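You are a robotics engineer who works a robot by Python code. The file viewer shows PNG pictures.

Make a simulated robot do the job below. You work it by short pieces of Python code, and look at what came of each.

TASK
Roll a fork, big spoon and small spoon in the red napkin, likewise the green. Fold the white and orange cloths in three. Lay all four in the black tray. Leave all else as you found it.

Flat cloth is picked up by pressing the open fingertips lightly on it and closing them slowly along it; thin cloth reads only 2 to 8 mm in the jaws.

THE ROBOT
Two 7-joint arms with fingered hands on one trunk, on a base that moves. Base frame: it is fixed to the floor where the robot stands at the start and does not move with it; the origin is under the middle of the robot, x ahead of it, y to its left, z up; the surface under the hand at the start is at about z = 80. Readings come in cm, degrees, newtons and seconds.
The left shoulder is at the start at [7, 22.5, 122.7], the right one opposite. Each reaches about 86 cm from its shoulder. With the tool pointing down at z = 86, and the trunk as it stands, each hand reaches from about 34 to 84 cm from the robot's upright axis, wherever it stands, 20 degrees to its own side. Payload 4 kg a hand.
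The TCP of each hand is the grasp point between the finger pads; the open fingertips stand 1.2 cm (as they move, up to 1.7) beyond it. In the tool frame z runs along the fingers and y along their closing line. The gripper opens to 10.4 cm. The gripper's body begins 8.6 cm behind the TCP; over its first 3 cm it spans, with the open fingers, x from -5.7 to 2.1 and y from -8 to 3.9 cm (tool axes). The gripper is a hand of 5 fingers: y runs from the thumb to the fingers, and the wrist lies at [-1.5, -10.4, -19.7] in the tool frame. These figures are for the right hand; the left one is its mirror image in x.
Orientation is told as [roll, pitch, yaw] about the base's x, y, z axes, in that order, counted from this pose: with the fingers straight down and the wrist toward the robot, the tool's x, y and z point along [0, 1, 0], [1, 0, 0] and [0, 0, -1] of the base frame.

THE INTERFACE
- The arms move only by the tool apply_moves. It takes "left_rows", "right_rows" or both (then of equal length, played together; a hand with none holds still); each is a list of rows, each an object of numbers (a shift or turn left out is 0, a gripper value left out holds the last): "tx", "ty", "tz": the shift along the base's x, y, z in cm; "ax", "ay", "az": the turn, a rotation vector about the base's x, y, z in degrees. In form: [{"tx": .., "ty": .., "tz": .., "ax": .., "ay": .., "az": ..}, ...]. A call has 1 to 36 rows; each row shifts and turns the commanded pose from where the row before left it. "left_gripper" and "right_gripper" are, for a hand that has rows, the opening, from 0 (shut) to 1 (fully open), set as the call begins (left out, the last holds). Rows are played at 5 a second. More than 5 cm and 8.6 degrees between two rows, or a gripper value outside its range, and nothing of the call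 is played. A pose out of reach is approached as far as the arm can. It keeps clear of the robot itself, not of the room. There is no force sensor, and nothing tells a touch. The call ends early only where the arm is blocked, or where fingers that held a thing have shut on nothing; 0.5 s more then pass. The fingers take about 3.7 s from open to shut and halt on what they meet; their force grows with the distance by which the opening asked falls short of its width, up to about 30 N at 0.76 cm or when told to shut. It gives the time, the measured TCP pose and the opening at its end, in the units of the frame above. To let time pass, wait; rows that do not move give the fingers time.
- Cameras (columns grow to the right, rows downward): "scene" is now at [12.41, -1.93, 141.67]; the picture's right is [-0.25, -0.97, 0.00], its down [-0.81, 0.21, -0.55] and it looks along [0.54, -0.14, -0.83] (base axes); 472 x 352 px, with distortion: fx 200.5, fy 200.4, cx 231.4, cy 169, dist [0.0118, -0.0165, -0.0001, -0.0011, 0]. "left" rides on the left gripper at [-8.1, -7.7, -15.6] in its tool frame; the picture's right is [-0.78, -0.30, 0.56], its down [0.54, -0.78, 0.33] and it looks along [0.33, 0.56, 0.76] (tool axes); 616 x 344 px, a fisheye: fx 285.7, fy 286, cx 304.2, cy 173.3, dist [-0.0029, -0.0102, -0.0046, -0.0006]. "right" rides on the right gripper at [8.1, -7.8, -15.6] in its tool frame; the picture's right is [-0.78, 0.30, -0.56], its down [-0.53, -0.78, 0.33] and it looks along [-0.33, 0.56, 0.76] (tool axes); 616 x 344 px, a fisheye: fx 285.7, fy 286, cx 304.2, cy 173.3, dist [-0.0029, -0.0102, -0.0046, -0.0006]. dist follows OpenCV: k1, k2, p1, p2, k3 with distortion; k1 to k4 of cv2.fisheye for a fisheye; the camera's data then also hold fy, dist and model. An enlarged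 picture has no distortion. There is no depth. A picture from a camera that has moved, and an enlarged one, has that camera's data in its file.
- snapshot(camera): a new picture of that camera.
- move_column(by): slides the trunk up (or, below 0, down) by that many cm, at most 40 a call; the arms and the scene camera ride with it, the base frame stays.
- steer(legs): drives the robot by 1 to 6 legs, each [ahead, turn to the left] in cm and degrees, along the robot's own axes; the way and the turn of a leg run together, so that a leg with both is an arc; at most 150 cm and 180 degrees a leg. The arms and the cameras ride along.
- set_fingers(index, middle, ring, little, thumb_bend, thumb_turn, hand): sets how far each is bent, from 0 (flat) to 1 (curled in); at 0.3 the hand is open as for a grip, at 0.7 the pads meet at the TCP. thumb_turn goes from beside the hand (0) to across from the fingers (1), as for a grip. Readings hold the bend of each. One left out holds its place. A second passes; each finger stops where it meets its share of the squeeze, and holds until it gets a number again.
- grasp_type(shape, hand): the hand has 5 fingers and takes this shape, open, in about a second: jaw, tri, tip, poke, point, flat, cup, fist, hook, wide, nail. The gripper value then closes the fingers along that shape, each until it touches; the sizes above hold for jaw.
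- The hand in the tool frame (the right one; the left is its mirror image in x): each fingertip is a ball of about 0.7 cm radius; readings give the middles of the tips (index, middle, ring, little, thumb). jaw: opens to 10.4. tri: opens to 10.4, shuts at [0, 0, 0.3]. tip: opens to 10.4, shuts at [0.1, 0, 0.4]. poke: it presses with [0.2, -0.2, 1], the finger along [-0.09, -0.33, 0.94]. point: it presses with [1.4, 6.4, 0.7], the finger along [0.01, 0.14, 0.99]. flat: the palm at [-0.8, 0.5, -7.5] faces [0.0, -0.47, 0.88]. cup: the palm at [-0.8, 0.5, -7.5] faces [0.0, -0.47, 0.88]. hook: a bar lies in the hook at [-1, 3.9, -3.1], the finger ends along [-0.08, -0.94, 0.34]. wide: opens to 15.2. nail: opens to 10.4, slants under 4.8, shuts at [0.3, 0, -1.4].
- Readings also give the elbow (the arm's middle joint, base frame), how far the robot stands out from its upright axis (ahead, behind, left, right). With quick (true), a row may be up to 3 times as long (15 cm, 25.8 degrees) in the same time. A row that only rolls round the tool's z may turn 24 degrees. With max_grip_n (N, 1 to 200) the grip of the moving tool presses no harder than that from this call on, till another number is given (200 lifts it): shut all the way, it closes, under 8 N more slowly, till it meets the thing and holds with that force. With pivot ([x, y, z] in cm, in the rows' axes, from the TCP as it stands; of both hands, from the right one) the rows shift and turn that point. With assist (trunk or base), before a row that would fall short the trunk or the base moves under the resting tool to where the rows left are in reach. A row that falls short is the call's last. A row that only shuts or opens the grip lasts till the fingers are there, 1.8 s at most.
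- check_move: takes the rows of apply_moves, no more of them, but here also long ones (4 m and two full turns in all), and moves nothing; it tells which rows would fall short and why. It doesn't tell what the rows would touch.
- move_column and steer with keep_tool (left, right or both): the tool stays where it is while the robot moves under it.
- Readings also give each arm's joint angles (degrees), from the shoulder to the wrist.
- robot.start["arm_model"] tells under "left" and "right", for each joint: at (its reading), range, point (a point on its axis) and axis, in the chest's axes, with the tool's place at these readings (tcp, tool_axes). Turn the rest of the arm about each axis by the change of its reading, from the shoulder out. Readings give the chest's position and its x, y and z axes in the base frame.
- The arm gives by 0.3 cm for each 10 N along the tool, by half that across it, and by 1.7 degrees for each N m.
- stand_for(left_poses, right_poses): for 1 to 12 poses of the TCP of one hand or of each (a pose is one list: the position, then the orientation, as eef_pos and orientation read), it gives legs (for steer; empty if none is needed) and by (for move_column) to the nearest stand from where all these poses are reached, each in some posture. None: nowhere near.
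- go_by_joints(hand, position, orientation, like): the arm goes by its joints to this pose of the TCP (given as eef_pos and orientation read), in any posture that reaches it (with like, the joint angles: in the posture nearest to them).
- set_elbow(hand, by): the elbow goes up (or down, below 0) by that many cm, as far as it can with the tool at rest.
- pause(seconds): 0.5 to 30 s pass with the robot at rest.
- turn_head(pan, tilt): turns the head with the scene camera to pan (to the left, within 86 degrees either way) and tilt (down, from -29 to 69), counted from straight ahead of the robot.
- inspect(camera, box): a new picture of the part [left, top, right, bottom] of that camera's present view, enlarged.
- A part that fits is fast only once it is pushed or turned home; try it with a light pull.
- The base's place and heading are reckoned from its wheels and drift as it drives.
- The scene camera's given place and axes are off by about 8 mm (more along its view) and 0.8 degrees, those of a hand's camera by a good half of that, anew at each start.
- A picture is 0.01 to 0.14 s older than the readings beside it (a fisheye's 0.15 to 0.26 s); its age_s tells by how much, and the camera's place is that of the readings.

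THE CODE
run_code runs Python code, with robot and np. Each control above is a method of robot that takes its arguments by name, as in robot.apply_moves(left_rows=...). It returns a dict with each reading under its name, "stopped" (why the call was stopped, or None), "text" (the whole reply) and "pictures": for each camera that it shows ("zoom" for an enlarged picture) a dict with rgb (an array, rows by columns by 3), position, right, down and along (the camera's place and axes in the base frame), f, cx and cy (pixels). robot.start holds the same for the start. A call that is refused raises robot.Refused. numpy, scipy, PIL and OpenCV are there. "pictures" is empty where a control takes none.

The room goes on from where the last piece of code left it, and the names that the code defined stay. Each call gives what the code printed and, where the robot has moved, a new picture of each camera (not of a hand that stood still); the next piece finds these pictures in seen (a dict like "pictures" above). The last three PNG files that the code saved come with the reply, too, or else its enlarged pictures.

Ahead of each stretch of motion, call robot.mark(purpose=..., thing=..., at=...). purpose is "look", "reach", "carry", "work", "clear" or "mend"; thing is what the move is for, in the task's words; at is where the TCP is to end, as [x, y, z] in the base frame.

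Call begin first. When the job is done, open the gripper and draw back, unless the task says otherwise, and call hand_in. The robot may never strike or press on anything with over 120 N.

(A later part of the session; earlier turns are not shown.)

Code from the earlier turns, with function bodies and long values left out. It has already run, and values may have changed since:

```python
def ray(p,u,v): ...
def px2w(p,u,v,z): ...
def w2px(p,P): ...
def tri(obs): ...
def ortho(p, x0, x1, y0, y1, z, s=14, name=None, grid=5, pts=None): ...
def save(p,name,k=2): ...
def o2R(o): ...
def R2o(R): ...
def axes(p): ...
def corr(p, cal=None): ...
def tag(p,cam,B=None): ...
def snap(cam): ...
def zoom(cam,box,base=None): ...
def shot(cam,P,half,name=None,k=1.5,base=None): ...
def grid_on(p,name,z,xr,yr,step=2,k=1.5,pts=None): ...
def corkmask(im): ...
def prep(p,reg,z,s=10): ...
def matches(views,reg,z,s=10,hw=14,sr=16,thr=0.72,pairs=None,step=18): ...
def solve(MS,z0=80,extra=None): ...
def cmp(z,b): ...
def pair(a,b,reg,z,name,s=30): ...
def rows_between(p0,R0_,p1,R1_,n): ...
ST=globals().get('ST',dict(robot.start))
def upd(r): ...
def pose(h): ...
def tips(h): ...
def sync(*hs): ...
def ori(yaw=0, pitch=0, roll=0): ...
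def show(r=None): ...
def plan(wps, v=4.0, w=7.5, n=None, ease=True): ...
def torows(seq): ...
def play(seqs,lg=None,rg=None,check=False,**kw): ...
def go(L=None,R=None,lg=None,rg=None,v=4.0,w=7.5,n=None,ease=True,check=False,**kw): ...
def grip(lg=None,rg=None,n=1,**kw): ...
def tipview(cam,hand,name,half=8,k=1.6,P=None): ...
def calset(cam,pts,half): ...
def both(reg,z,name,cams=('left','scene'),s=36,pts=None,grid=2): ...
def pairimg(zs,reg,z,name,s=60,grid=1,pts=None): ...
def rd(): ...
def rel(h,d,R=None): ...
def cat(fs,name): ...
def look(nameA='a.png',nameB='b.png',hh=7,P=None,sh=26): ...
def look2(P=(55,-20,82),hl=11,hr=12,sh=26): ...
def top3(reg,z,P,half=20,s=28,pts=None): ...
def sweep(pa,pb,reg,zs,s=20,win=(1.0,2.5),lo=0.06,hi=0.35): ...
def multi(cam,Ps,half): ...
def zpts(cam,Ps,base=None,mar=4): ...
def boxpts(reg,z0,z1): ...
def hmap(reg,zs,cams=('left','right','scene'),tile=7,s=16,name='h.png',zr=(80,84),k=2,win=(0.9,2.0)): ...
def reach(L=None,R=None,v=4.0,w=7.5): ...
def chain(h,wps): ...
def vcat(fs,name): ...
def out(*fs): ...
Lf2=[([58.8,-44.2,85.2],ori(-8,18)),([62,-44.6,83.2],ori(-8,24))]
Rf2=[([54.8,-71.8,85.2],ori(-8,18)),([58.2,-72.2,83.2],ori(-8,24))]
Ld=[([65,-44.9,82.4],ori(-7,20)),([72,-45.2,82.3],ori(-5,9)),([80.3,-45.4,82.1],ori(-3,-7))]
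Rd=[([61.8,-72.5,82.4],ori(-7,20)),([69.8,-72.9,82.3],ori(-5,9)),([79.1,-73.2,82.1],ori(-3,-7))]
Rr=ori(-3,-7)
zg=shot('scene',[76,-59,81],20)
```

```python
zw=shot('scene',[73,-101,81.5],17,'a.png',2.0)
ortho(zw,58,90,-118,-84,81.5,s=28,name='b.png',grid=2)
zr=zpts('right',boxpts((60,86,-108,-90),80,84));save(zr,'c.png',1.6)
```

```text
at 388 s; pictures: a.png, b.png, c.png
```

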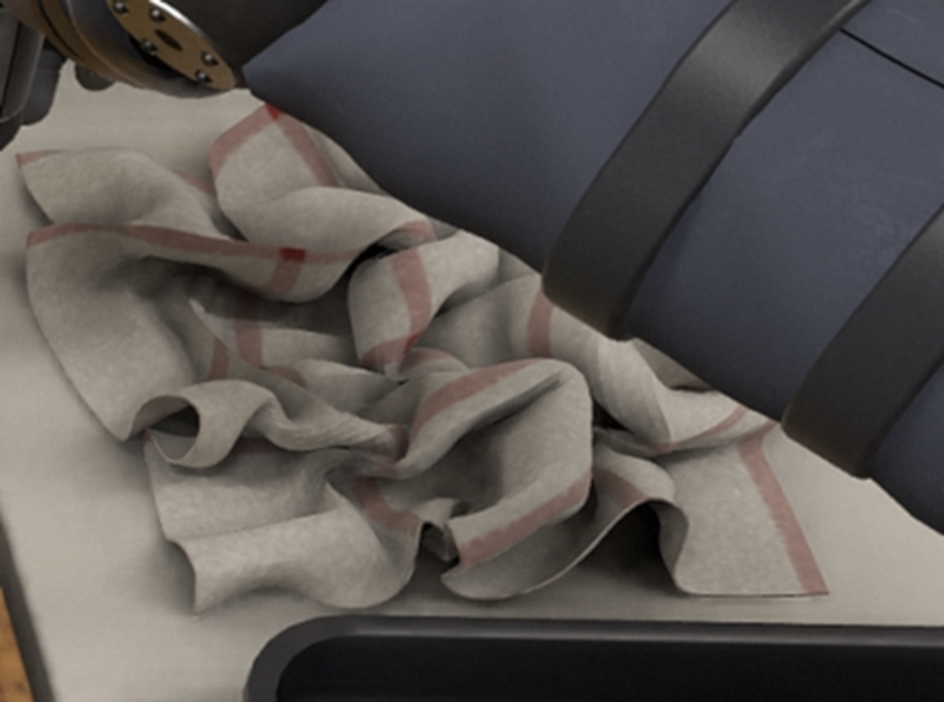

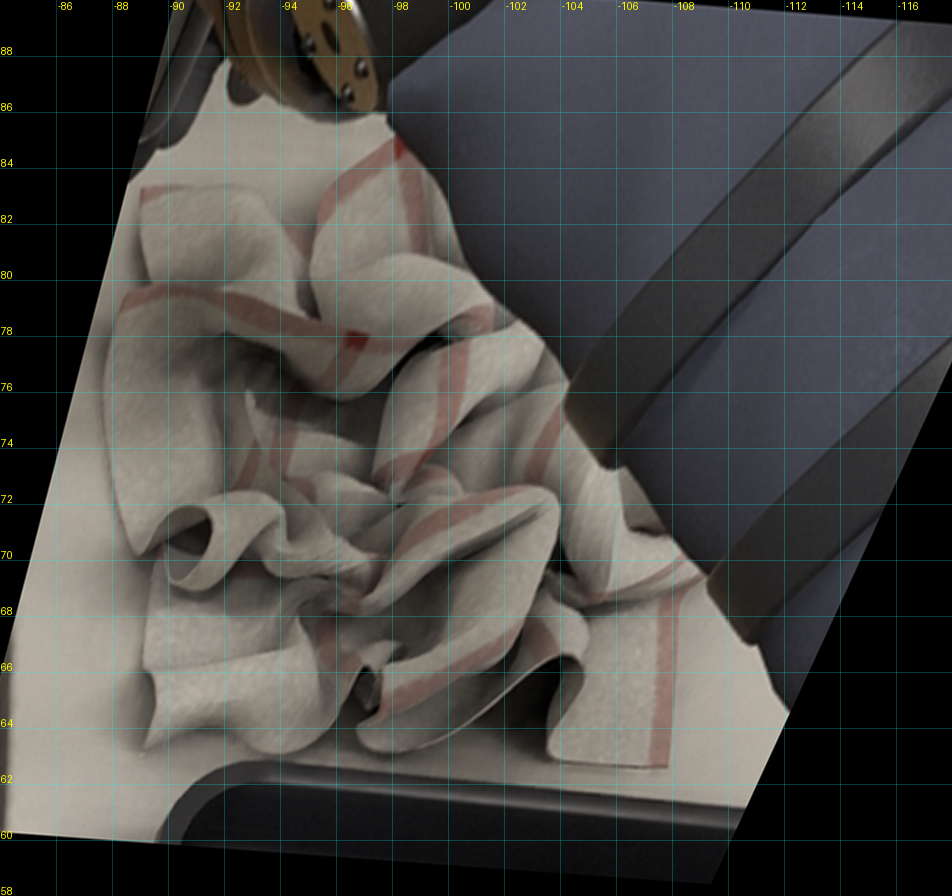

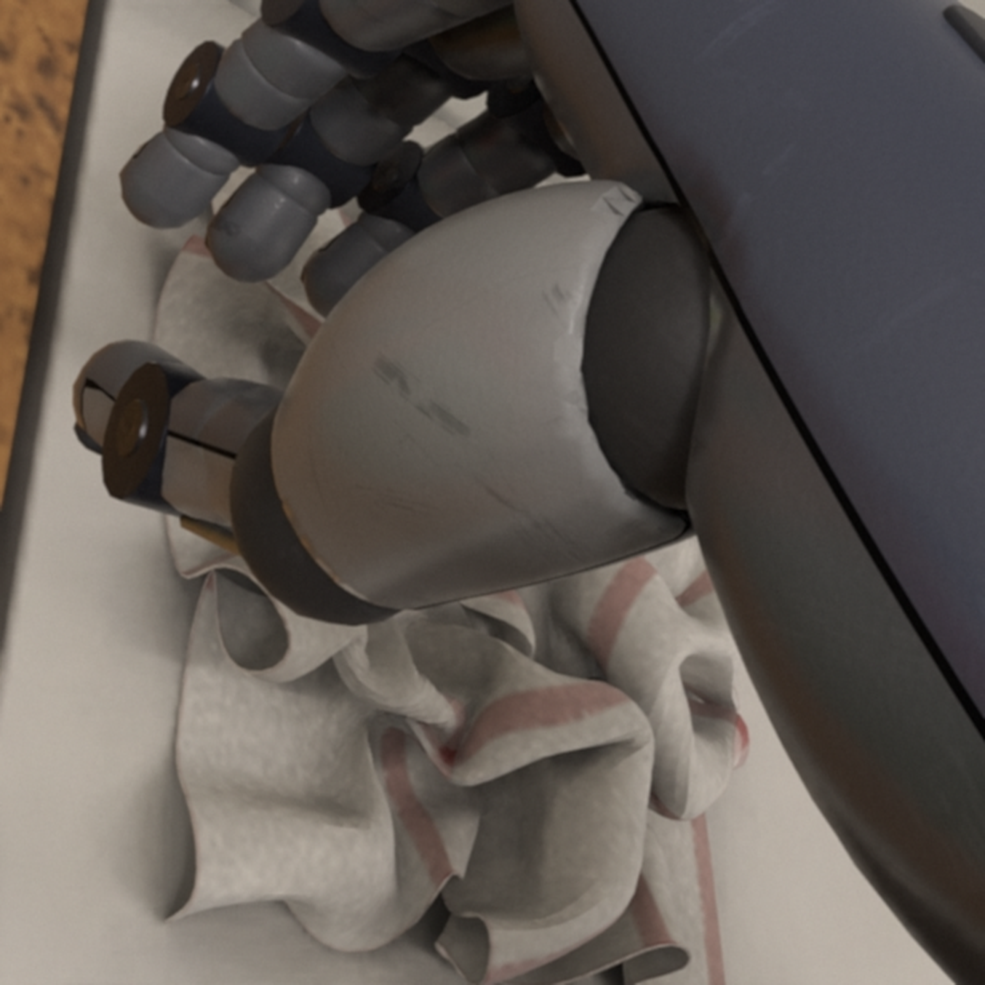

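```python
print('A',tri([(zr,165/1.6,918/1.6),(zw,196/2,611/2)]))
print('edge bump',tri([(zr,196/1.6,800/1.6),(zw,178/2,541/2)]))
print('B',tri([(zr,190/1.6,240/1.6),(zw,16/2,155/2)]))
print('cross',tri([(zr,213/1.6,573/1.6),(zw,147/2,428/2)]))
sr=snap('right');z1=zpts('right',boxpts((58,70,-98,-85),80,84),sr);z2=shot('scene',[64,-92,81.5],7)
save(z1,'l.png',1.3);save(z2,'r.png',1.7);cat(['l.png','r.png'],'a.png')
ss=snap('scene');zt=shot('scene',[42,-110,81.5],30,'b.png',2.2)
ortho(zt,14,70,-142,-80,83,s=15,name='c.png',grid=2)
```

```text
A (array([ 64.33030264, -89.8971035 ,  80.13618776]), array([0.06, 0.06]))
edge bump (array([ 66.41723217, -89.77254386,  81.02046051]), array([0.04, 0.04]))
B (array([ 75.70578481, -84.83044257,  87.55547819]), array([0.62, 0.62]))
cross (array([ 71.26202405, -90.25386914,  80.74994963]), array([0.03, 0.03]))
at 388 s; pictures: a.png, b.png, c.png
```

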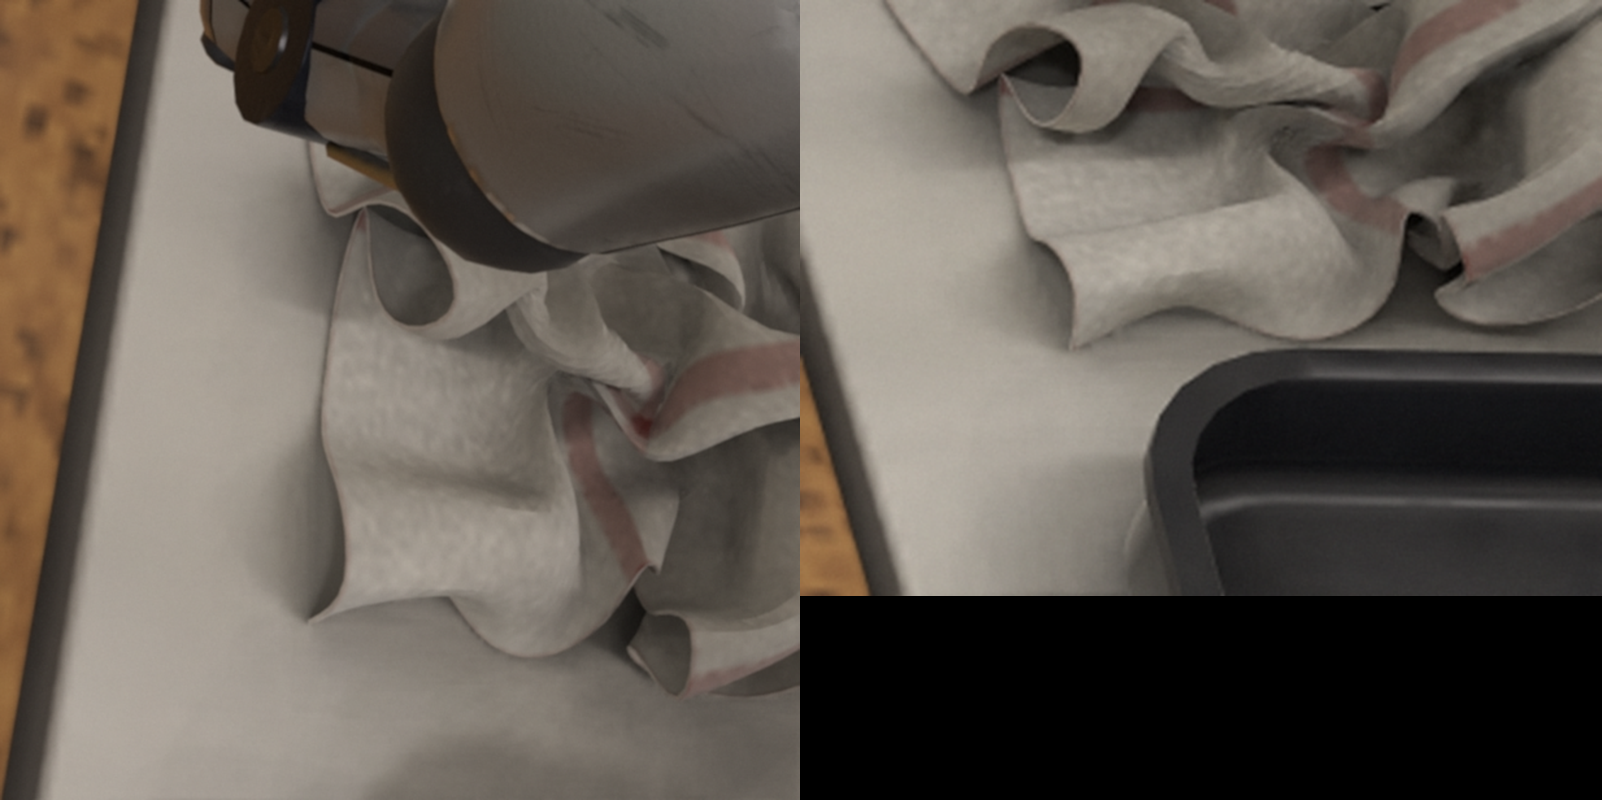

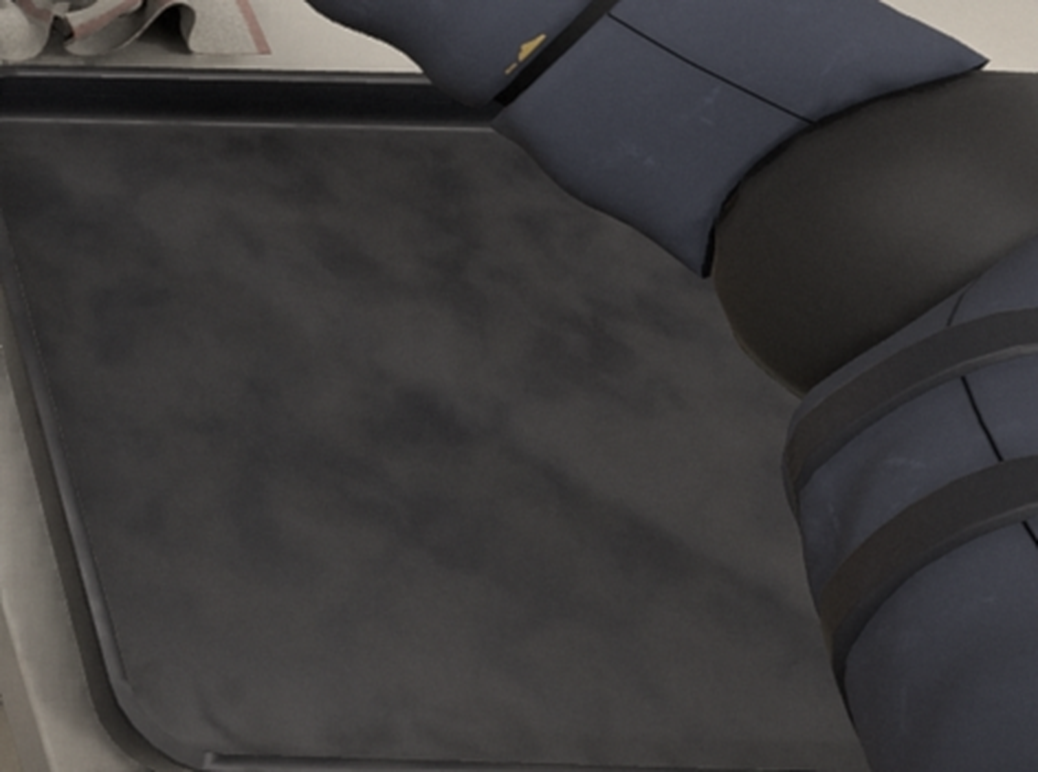

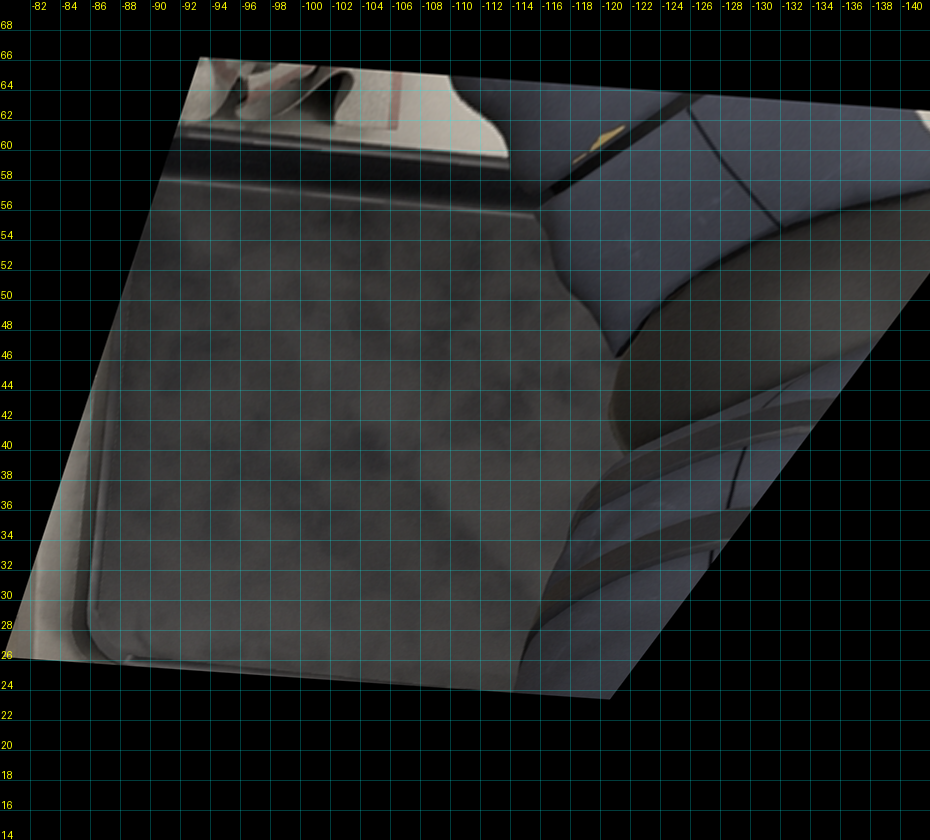

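```python
Ra=ori(-22,5)
Lw=[([60,-34,96],ori(-15,-35)),([50,-30,98],ori(-30,-55))]
Rw=[([67,-88,90],ori(-18,0)),([65.4,-91.5,85],Ra)]
if reach(Lw,Rw,3.5):
    robot.mark(purpose='reach',thing='white cloth',at=[65.4,-91.5,81.3])
    go(L=Lw,R=Rw,rg=0.2,lg=0.4,v=3.5)
    rd();show();print(tips('right').round(2))
    z1=zpts('right',boxpts((58,70,-97,-86),80,83));z2=shot('scene',[64,-92,82],8)
    ortho(z1,57,71,-98,-85,80.8,s=44,name='l.png',grid=1,pts=tips('right'));save(z1,'r.png',1.1);cat(['l.png','r.png'],'a.png');save(z2,'b.png',1.6)
    out('a.png','b.png')
```

```text
9 rows ok
left [49.86, -30.08, 98.08] [-0.2, -54.8, -29.7] w 4.18 err [-0.14 -0.08  0.08] elbow [15.0, 1.8, 118.6] q [15.4, 85.3, -61.8, 125.8, -87.3, -41.1, 149.0]
right [65.34, -91.6, 84.95] [-0.1, 5.2, -22.1] w 2.01 err [-0.06 -0.1  -0.05] elbow [27.5, -98.8, 110.6] q [59.7, 44.4, -69.6, 71.7, 45.8, -59.8, 51.1]
t 389.9 base [1.8, -52.46, -4.0] chest z 122.61
[[ 67.04 -91.65  84.4 ]
 [ 66.58 -93.28  84.33]
 [ 65.91 -94.9   84.67]
 [ 65.63 -96.35  86.01]
 [ 63.62 -90.9   84.76]]
at 390 s; pictures: scene, right, left, b.png, o0.png, o1.png
```

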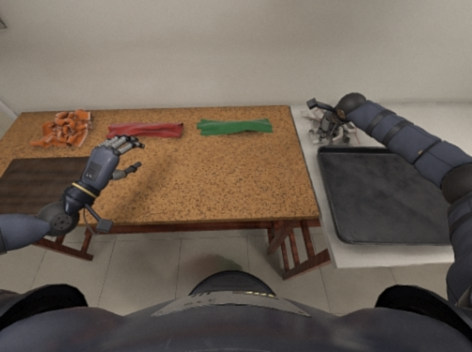

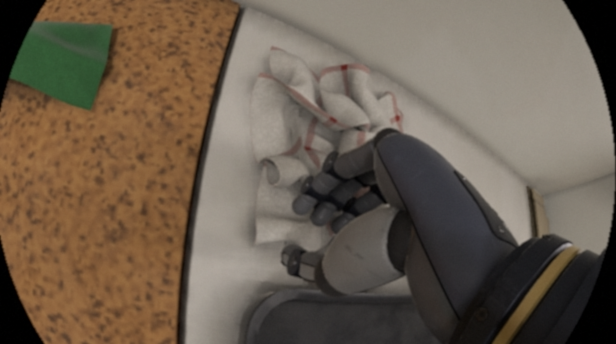

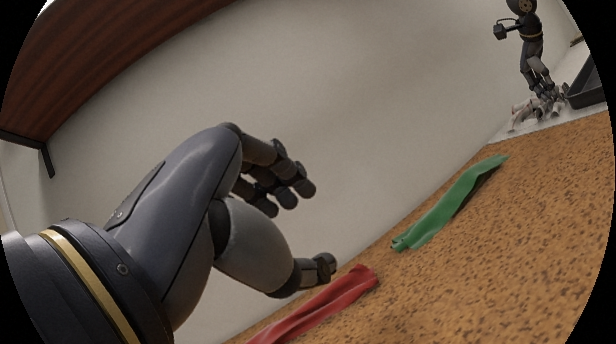

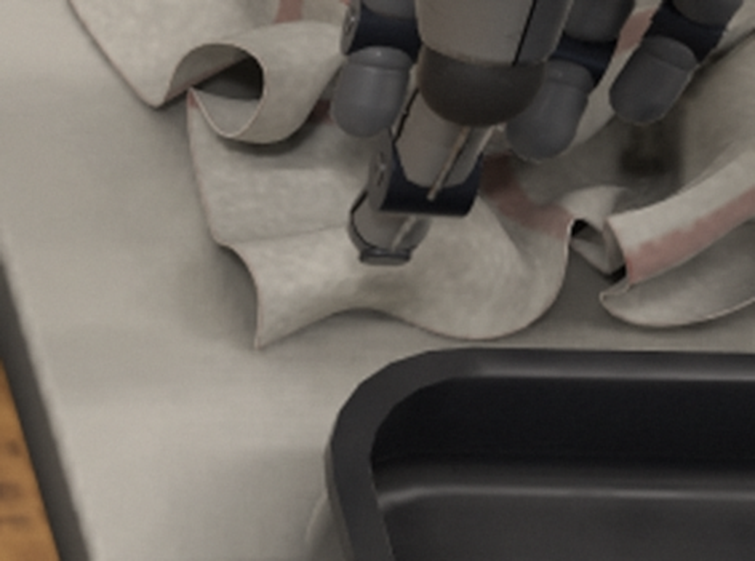

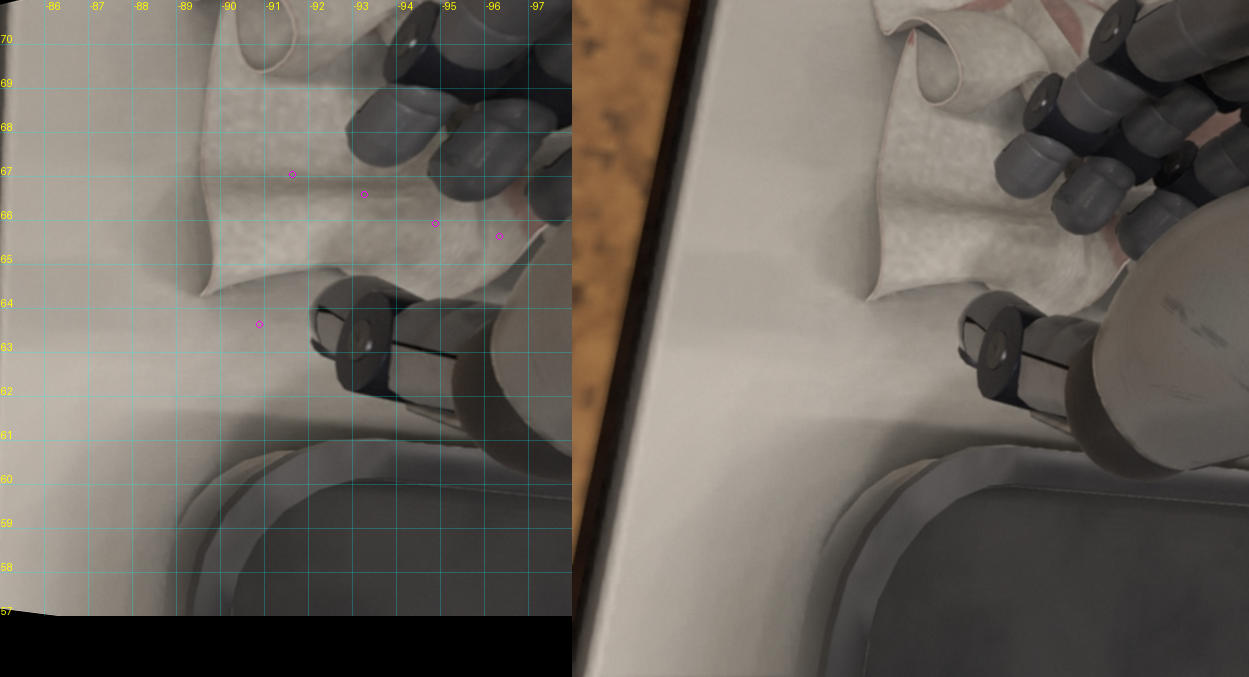

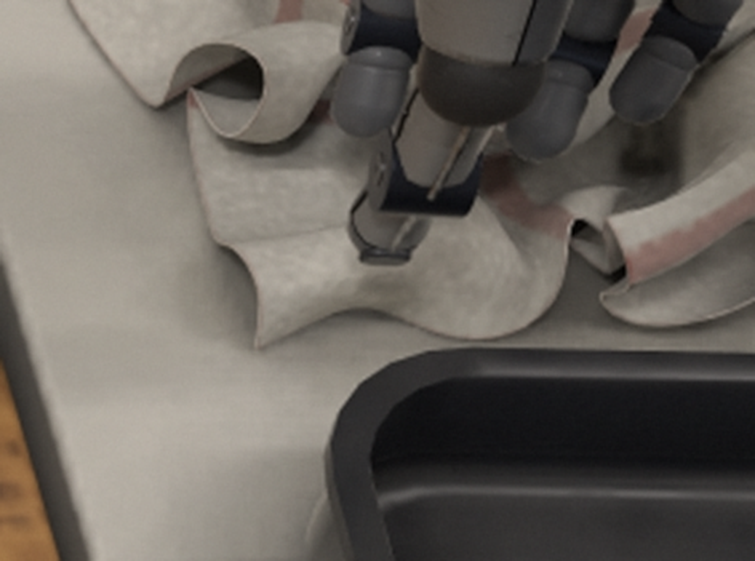

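```python
Ra=ori(-20,2)
go(R=[([65.55,-91.2,83],Ra),([65.55,-91.2,81.2],Ra)],v=1.2)
print(ST['right_eef_pos'],tips('right').round(2))
grip(rg=0,max_grip_n=18)
print(ST['right_fingertips'])
robot.mark(purpose='carry',thing='white cloth',at=[64,-89,88])
go(R=[([64.5,-89.5,88],ori(-16,-6))],v=2)
rd();show()
_=shot('right',pose('right')[0],9,'a.png',1.3);_=shot('scene',[68,-95,84],16,'b.png',1.8)
```

```text
[65.52, -91.3, 81.31] [[ 67.25 -91.3   80.86]
 [ 66.85 -92.94  80.79]
 [ 66.23 -94.58  81.13]
 [ 65.93 -96.01  82.47]
 [ 63.79 -90.67  81.01]]
[[0.62, 0.59, 0.54], [-1.12, 0.0, 0.5], [-2.87, 0.01, 0.13], [-4.32, 0.22, -1.25], [-0.17, 0.12, 0.32]]
left [49.93, -30.05, 98.07] [-0.2, -54.8, -29.6] w 4.18 err [-0.07 -0.05  0.07] elbow [15.0, 1.8, 118.5] q [15.5, 85.3, -61.7, 125.7, -87.2, -41.1, 148.9]
right [64.41, -89.65, 88.05] [0.0, -6.0, -16.0] w 0.0 err [-0.09 -0.15  0.05] elbow [24.5, -101.3, 111.0] q [56.8, 50.9, -69.5, 87.5, 33.7, -56.0, 59.3]
t 394.9 base [1.8, -52.46, -4.0] chest z 122.6
at 398 s; pictures: scene, right, a.png, b.png
```

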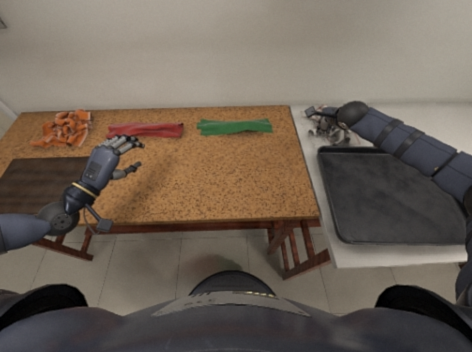

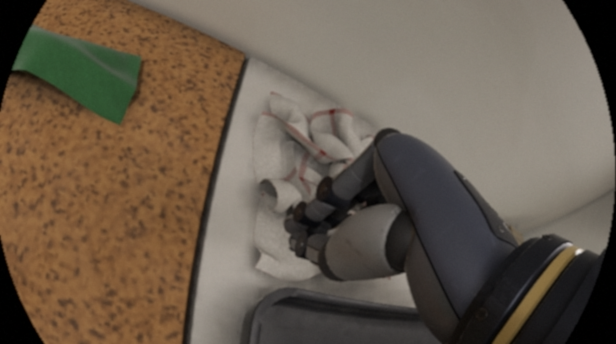

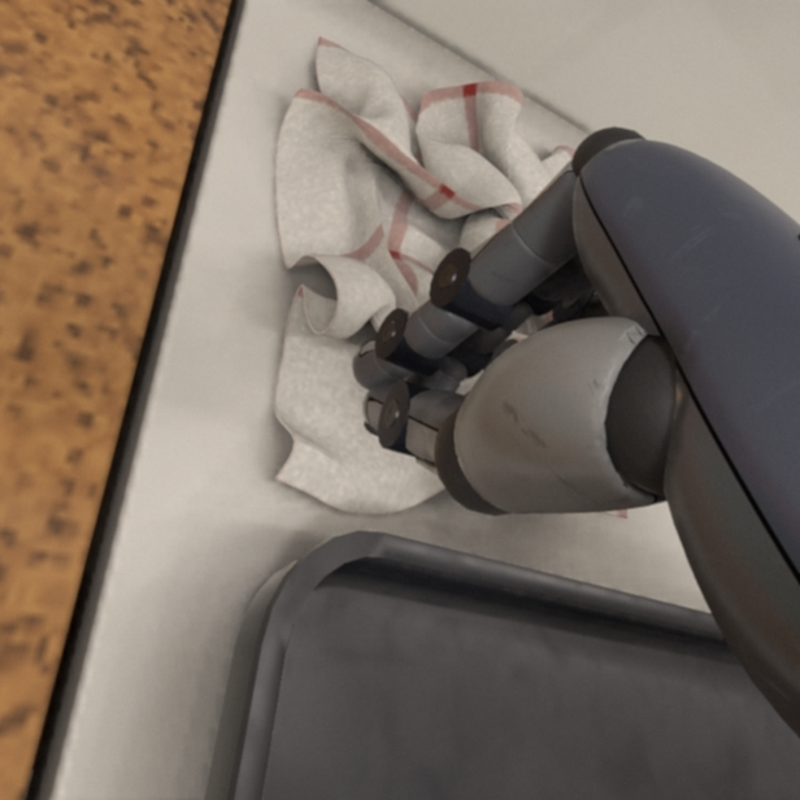

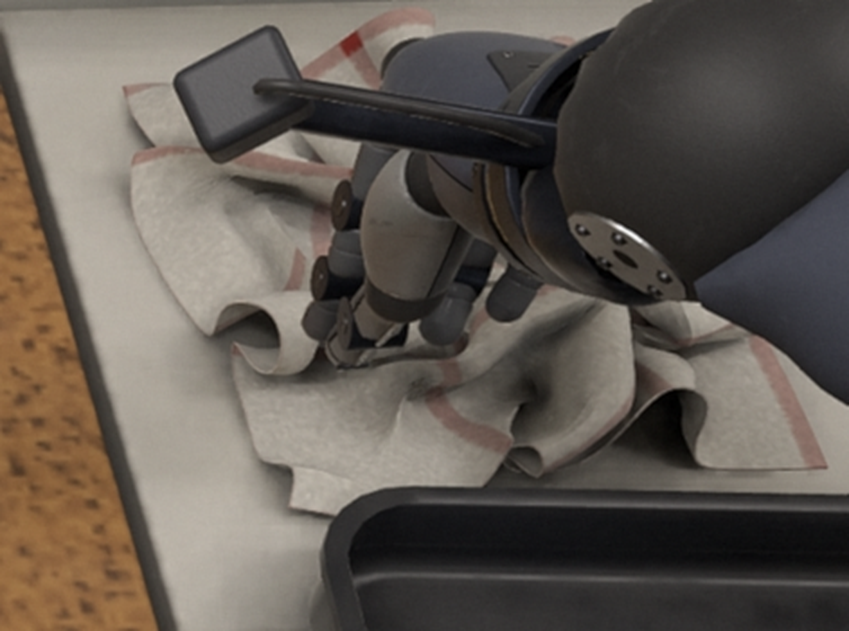

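```python
z1=zpts('right',boxpts((59,71,-97,-86),80,82));z2=shot('scene',[65,-92,81],7)
ortho(z1,58,72,-99,-85,80.4,s=44,name='l.png',grid=1);ortho(z2,58,72,-99,-85,80.4,s=44,name='r.png',grid=1);cat(['l.png','r.png'],'a.png')
z3=shot('left',[65,-91,82],7,'b.png',1.3);out('a.png','b.png')
```

```text
at 404 s; pictures: b.png, o0.png, o1.png
```

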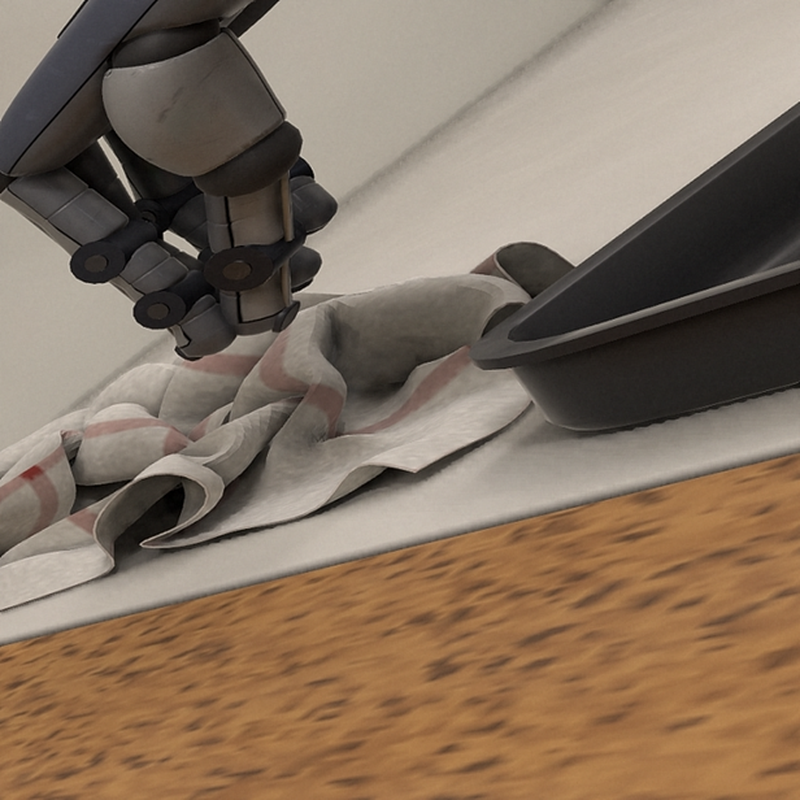

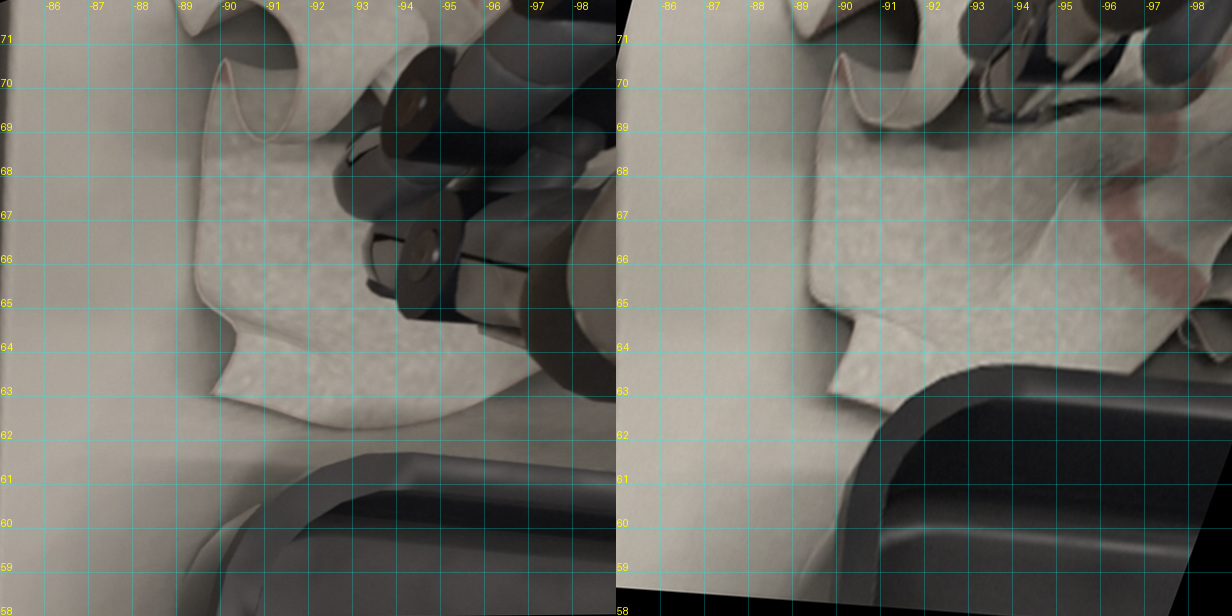

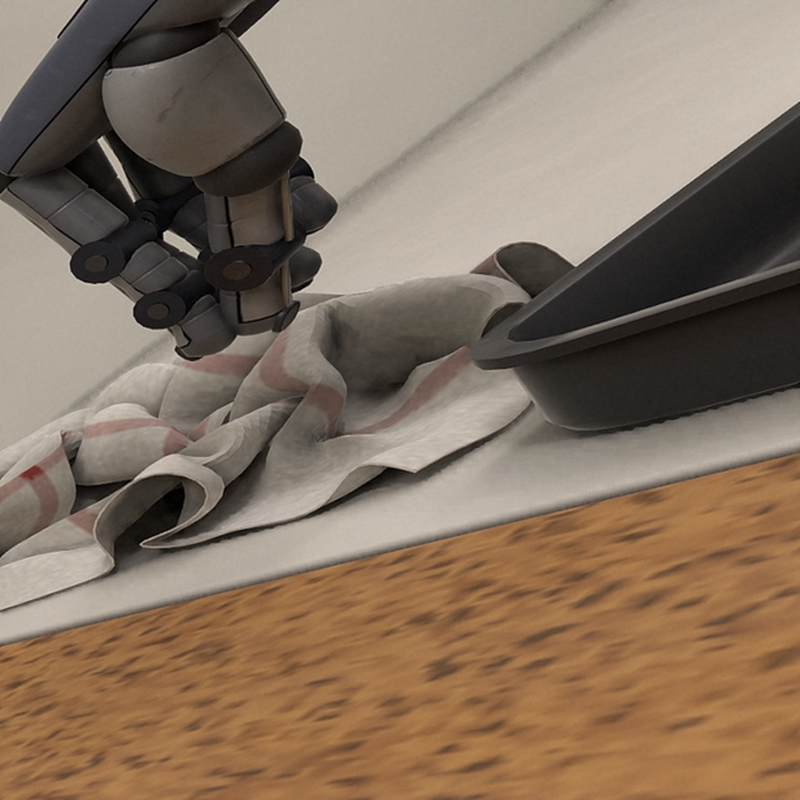

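```python
Ra=ori(-45,-0.6)
W=[([65.6,-92.2,84],Ra),([65.65,-92.35,80.75],Ra,1.0)]
if reach(R=W,v=1.5):
    robot.mark(purpose='mend',thing='white cloth',at=[65.65,-92.35,80.75])
    go(R=W,rg=0.3,v=1.5)
    print(ST['right_eef_pos'],ST['right_orientation'],tips('right').round(2))
    grip(rg=0,max_grip_n=18)
    print(ST['right_fingertips'])
    robot.mark(purpose='carry',thing='white cloth',at=[65,-91,86])
    go(R=[([65,-91,86],ori(-38,-4))],v=1.8)
    rd();show()
    _=shot('right',pose('right')[0],9,'a.png',1.3);_=shot('left',[66,-91,84],9,'b.png',1.3)
```

```text
9 rows ok
[65.63, -92.41, 81.26] [0.1, -0.6, -44.7] [[ 67.63 -93.49  80.89]
 [ 66.48 -94.81  80.92]
 [ 65.32 -96.    81.26]
 [ 64.36 -97.27  82.47]
 [ 63.97 -90.81  80.94]]
[[0.78, 0.09, 0.33], [-0.99, 0.08, 0.3], [-2.62, -0.03, 0.06], [-4.27, 0.22, -1.21], [-0.13, -0.24, 0.13]]
left [49.94, -30.04, 98.07] [-0.2, -54.8, -29.6] w 4.18 err [-0.06 -0.04  0.07] elbow [15.0, 1.8, 118.5] q [15.6, 85.4, -61.7, 125.8, -87.0, -41.0, 148.9]
right [65.02, -91.13, 86.07] [-0.2, -4.1, -38.1] w 0.0 err [ 0.02 -0.13  0.07] elbow [27.2, -98.5, 109.6] q [57.5, 43.8, -70.0, 80.3, 27.6, -70.2, 77.6]
t 412.1 base [1.8, -52.46, -4.0] chest z 122.52
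at 412 s; pictures: scene, right, a.png, b.png
```

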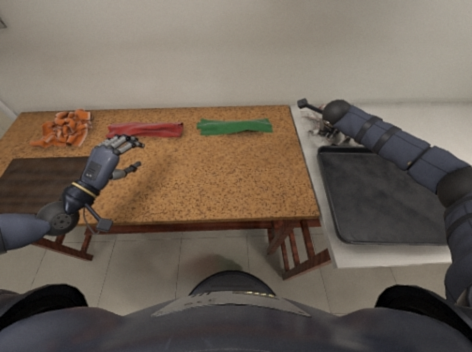

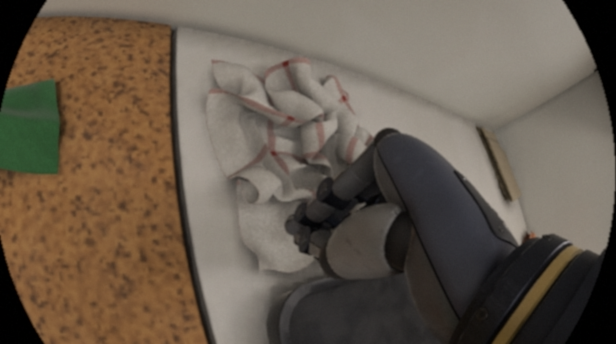

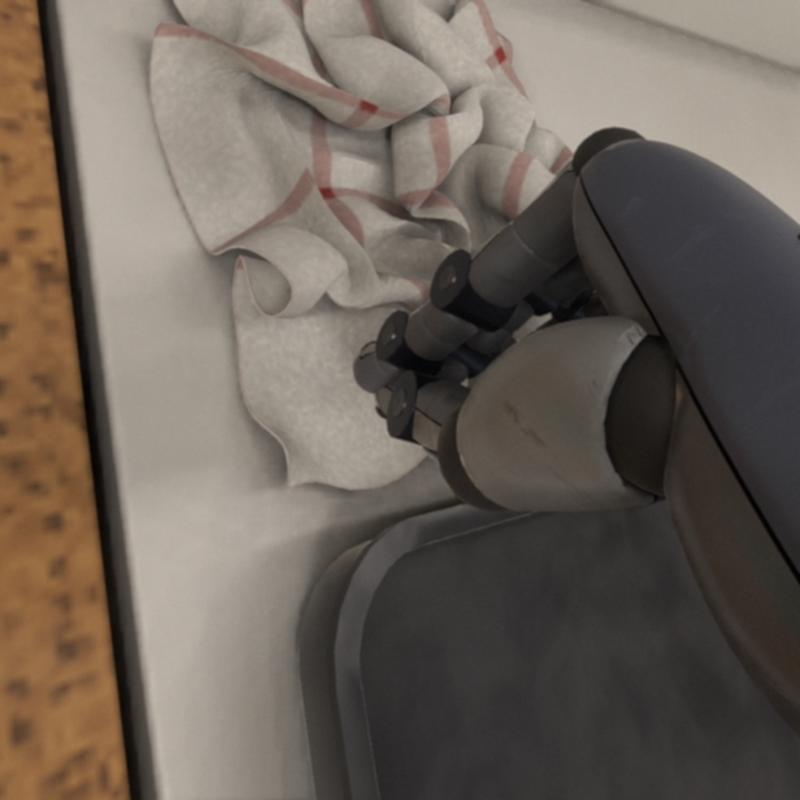

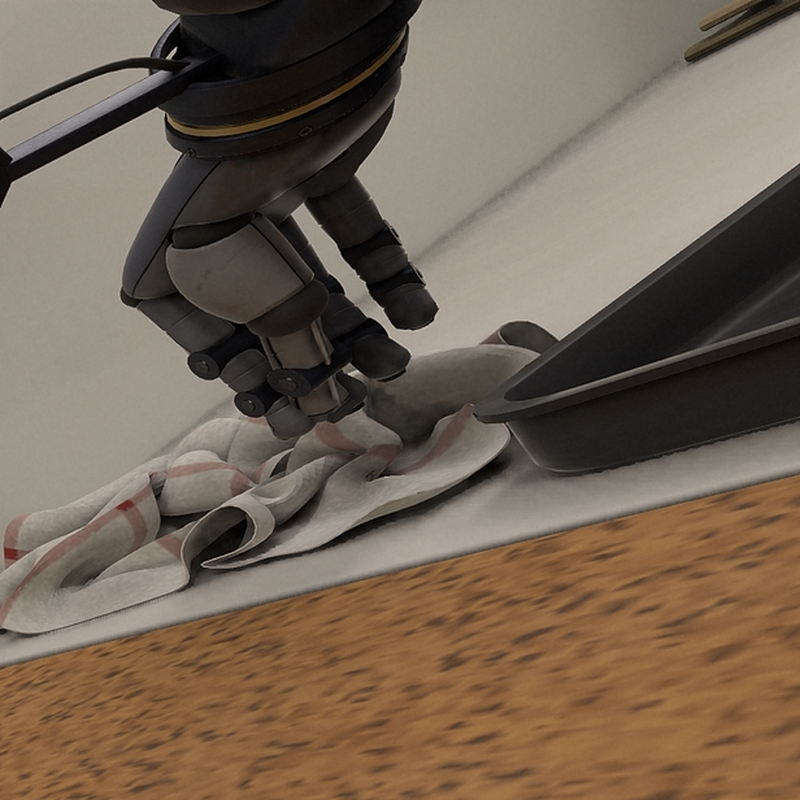

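```python
ortho(z1,58,72,-99,-85,80.4,s=44,name='l.png',grid=1)
z1b=zpts('right',boxpts((59,71,-97,-86),80,82))
ortho(z1b,58,72,-99,-85,80.4,s=44,name='r.png',grid=1);cat(['l.png','r.png'],'a.png')
zR=zpts('right',boxpts((62,86,-108,-87),80,84));save(zR,'b.png',1.7)
zL=shot('left',[75,-93,82],13,'c.png',1.7);out('a.png','b.png','c.png')
```

```text
at 412 s; pictures: o0.png, o1.png, o2.png
```

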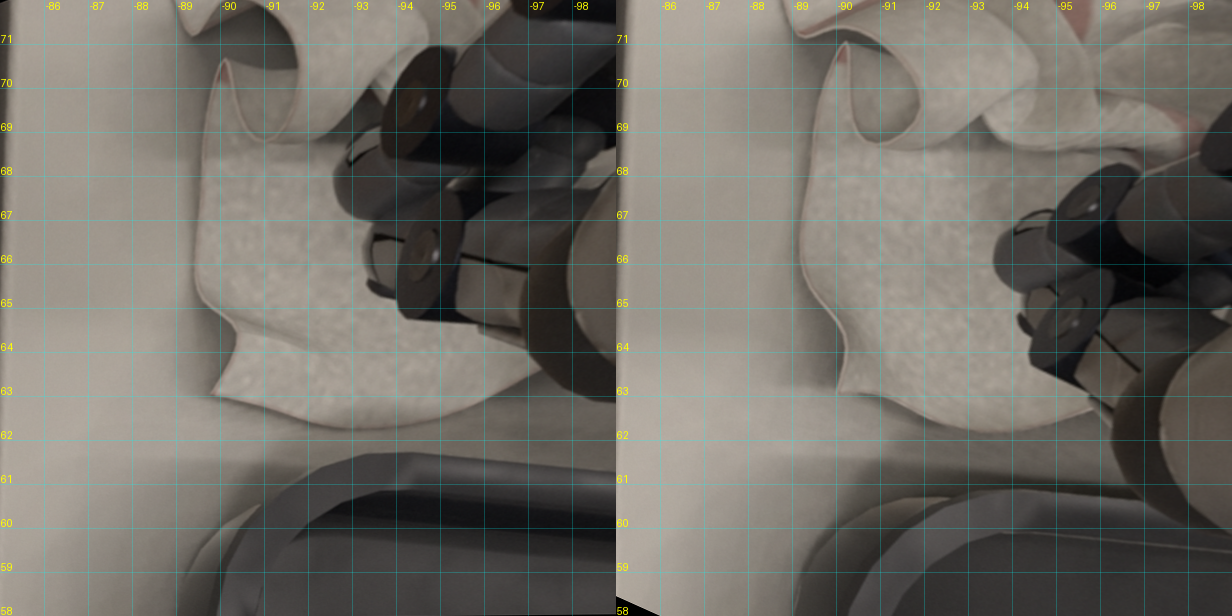

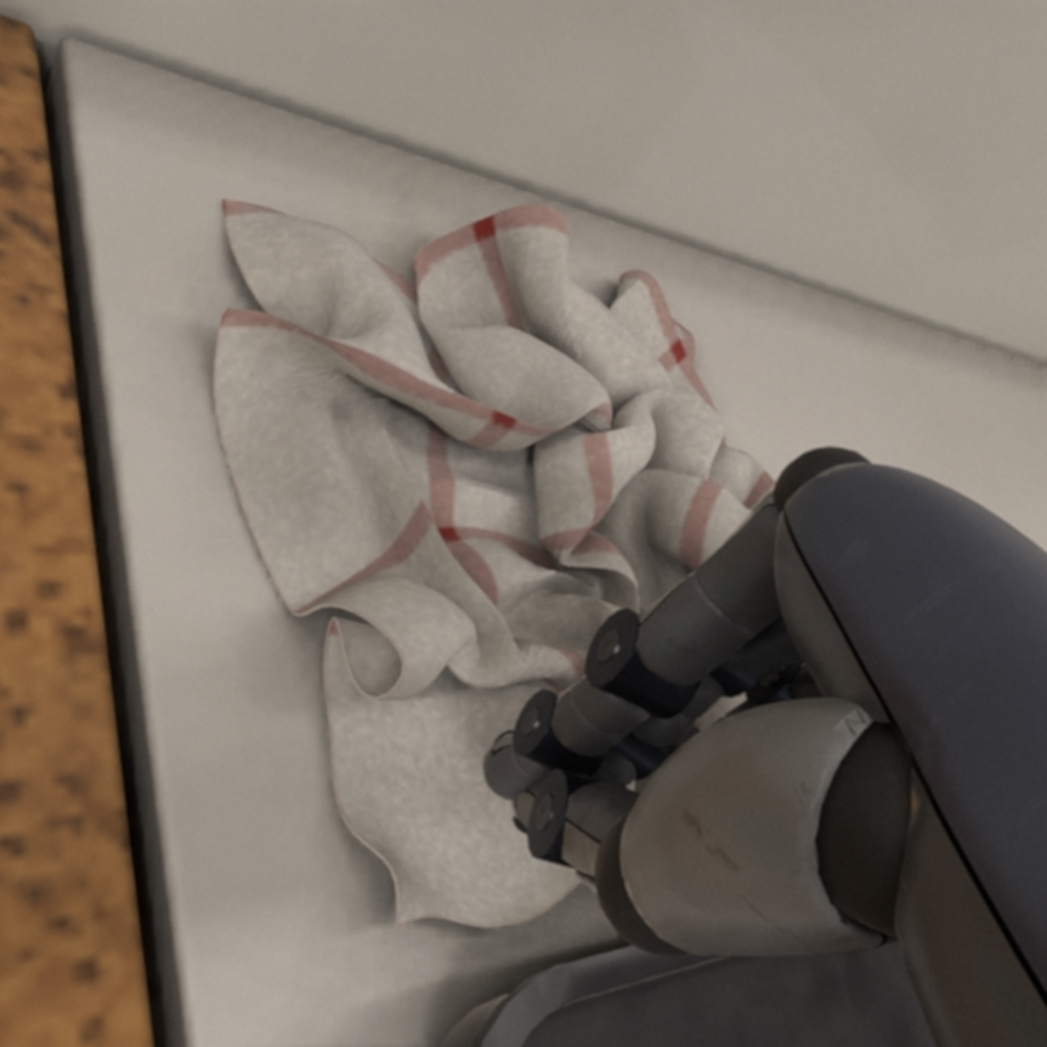

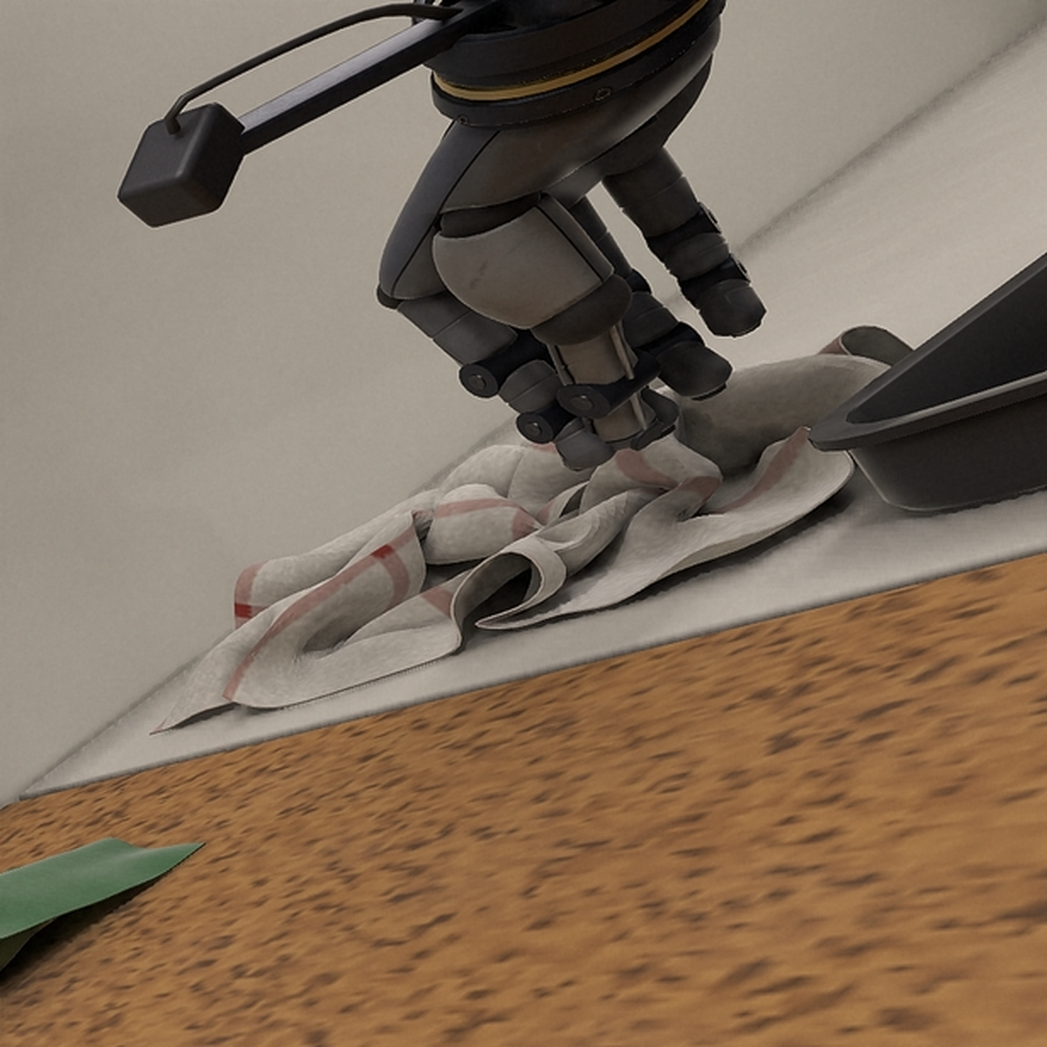

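```python
Ra=ori(-55,-0.6)
W=[([65.8,-93.3,83.2],Ra)]
if reach(R=W,v=1.5):
    robot.mark(purpose='mend',thing='white cloth',at=[65.85,-93.45,80.95])
    go(R=W,rg=0.5,n=7)
    T=tips('right');print(ST['right_gripper_width'],ST['right_fingertips'],T.round(2))
    go(R=[([65.85,-93.45,80.95],Ra)],v=0.8)
    print(ST['right_eef_pos'],ST['right_orientation'],tips('right').round(2))
    rd();_=shot('right',pose('right')[0],9,'a.png',1.3);_=shot('left',[66,-92,82],7,'b.png',1.3)
```

```text
3 rows ok
5.24 [[0.66, 3.28, 0.46], [-1.02, 3.27, 0.33], [-2.84, 3.32, 0.02], [-4.29, 3.58, -1.19], [0.0, -3.3, 0.3]] [[ 68.17 -95.7   82.76]
 [ 66.79 -96.66  82.89]
 [ 65.33 -97.74  83.21]
 [ 64.28 -98.77  84.43]
 [ 63.86 -90.69  82.84]]
[65.84, -93.51, 81.31] [-0.1, -0.8, -55.0] [[ 68.26 -95.82  80.89]
 [ 66.88 -96.78  81.03]
 [ 65.42 -97.86  81.34]
 [ 64.37 -98.89  82.56]
 [ 63.95 -90.81  80.96]]
at 415 s; pictures: scene, right, a.png, b.png
```

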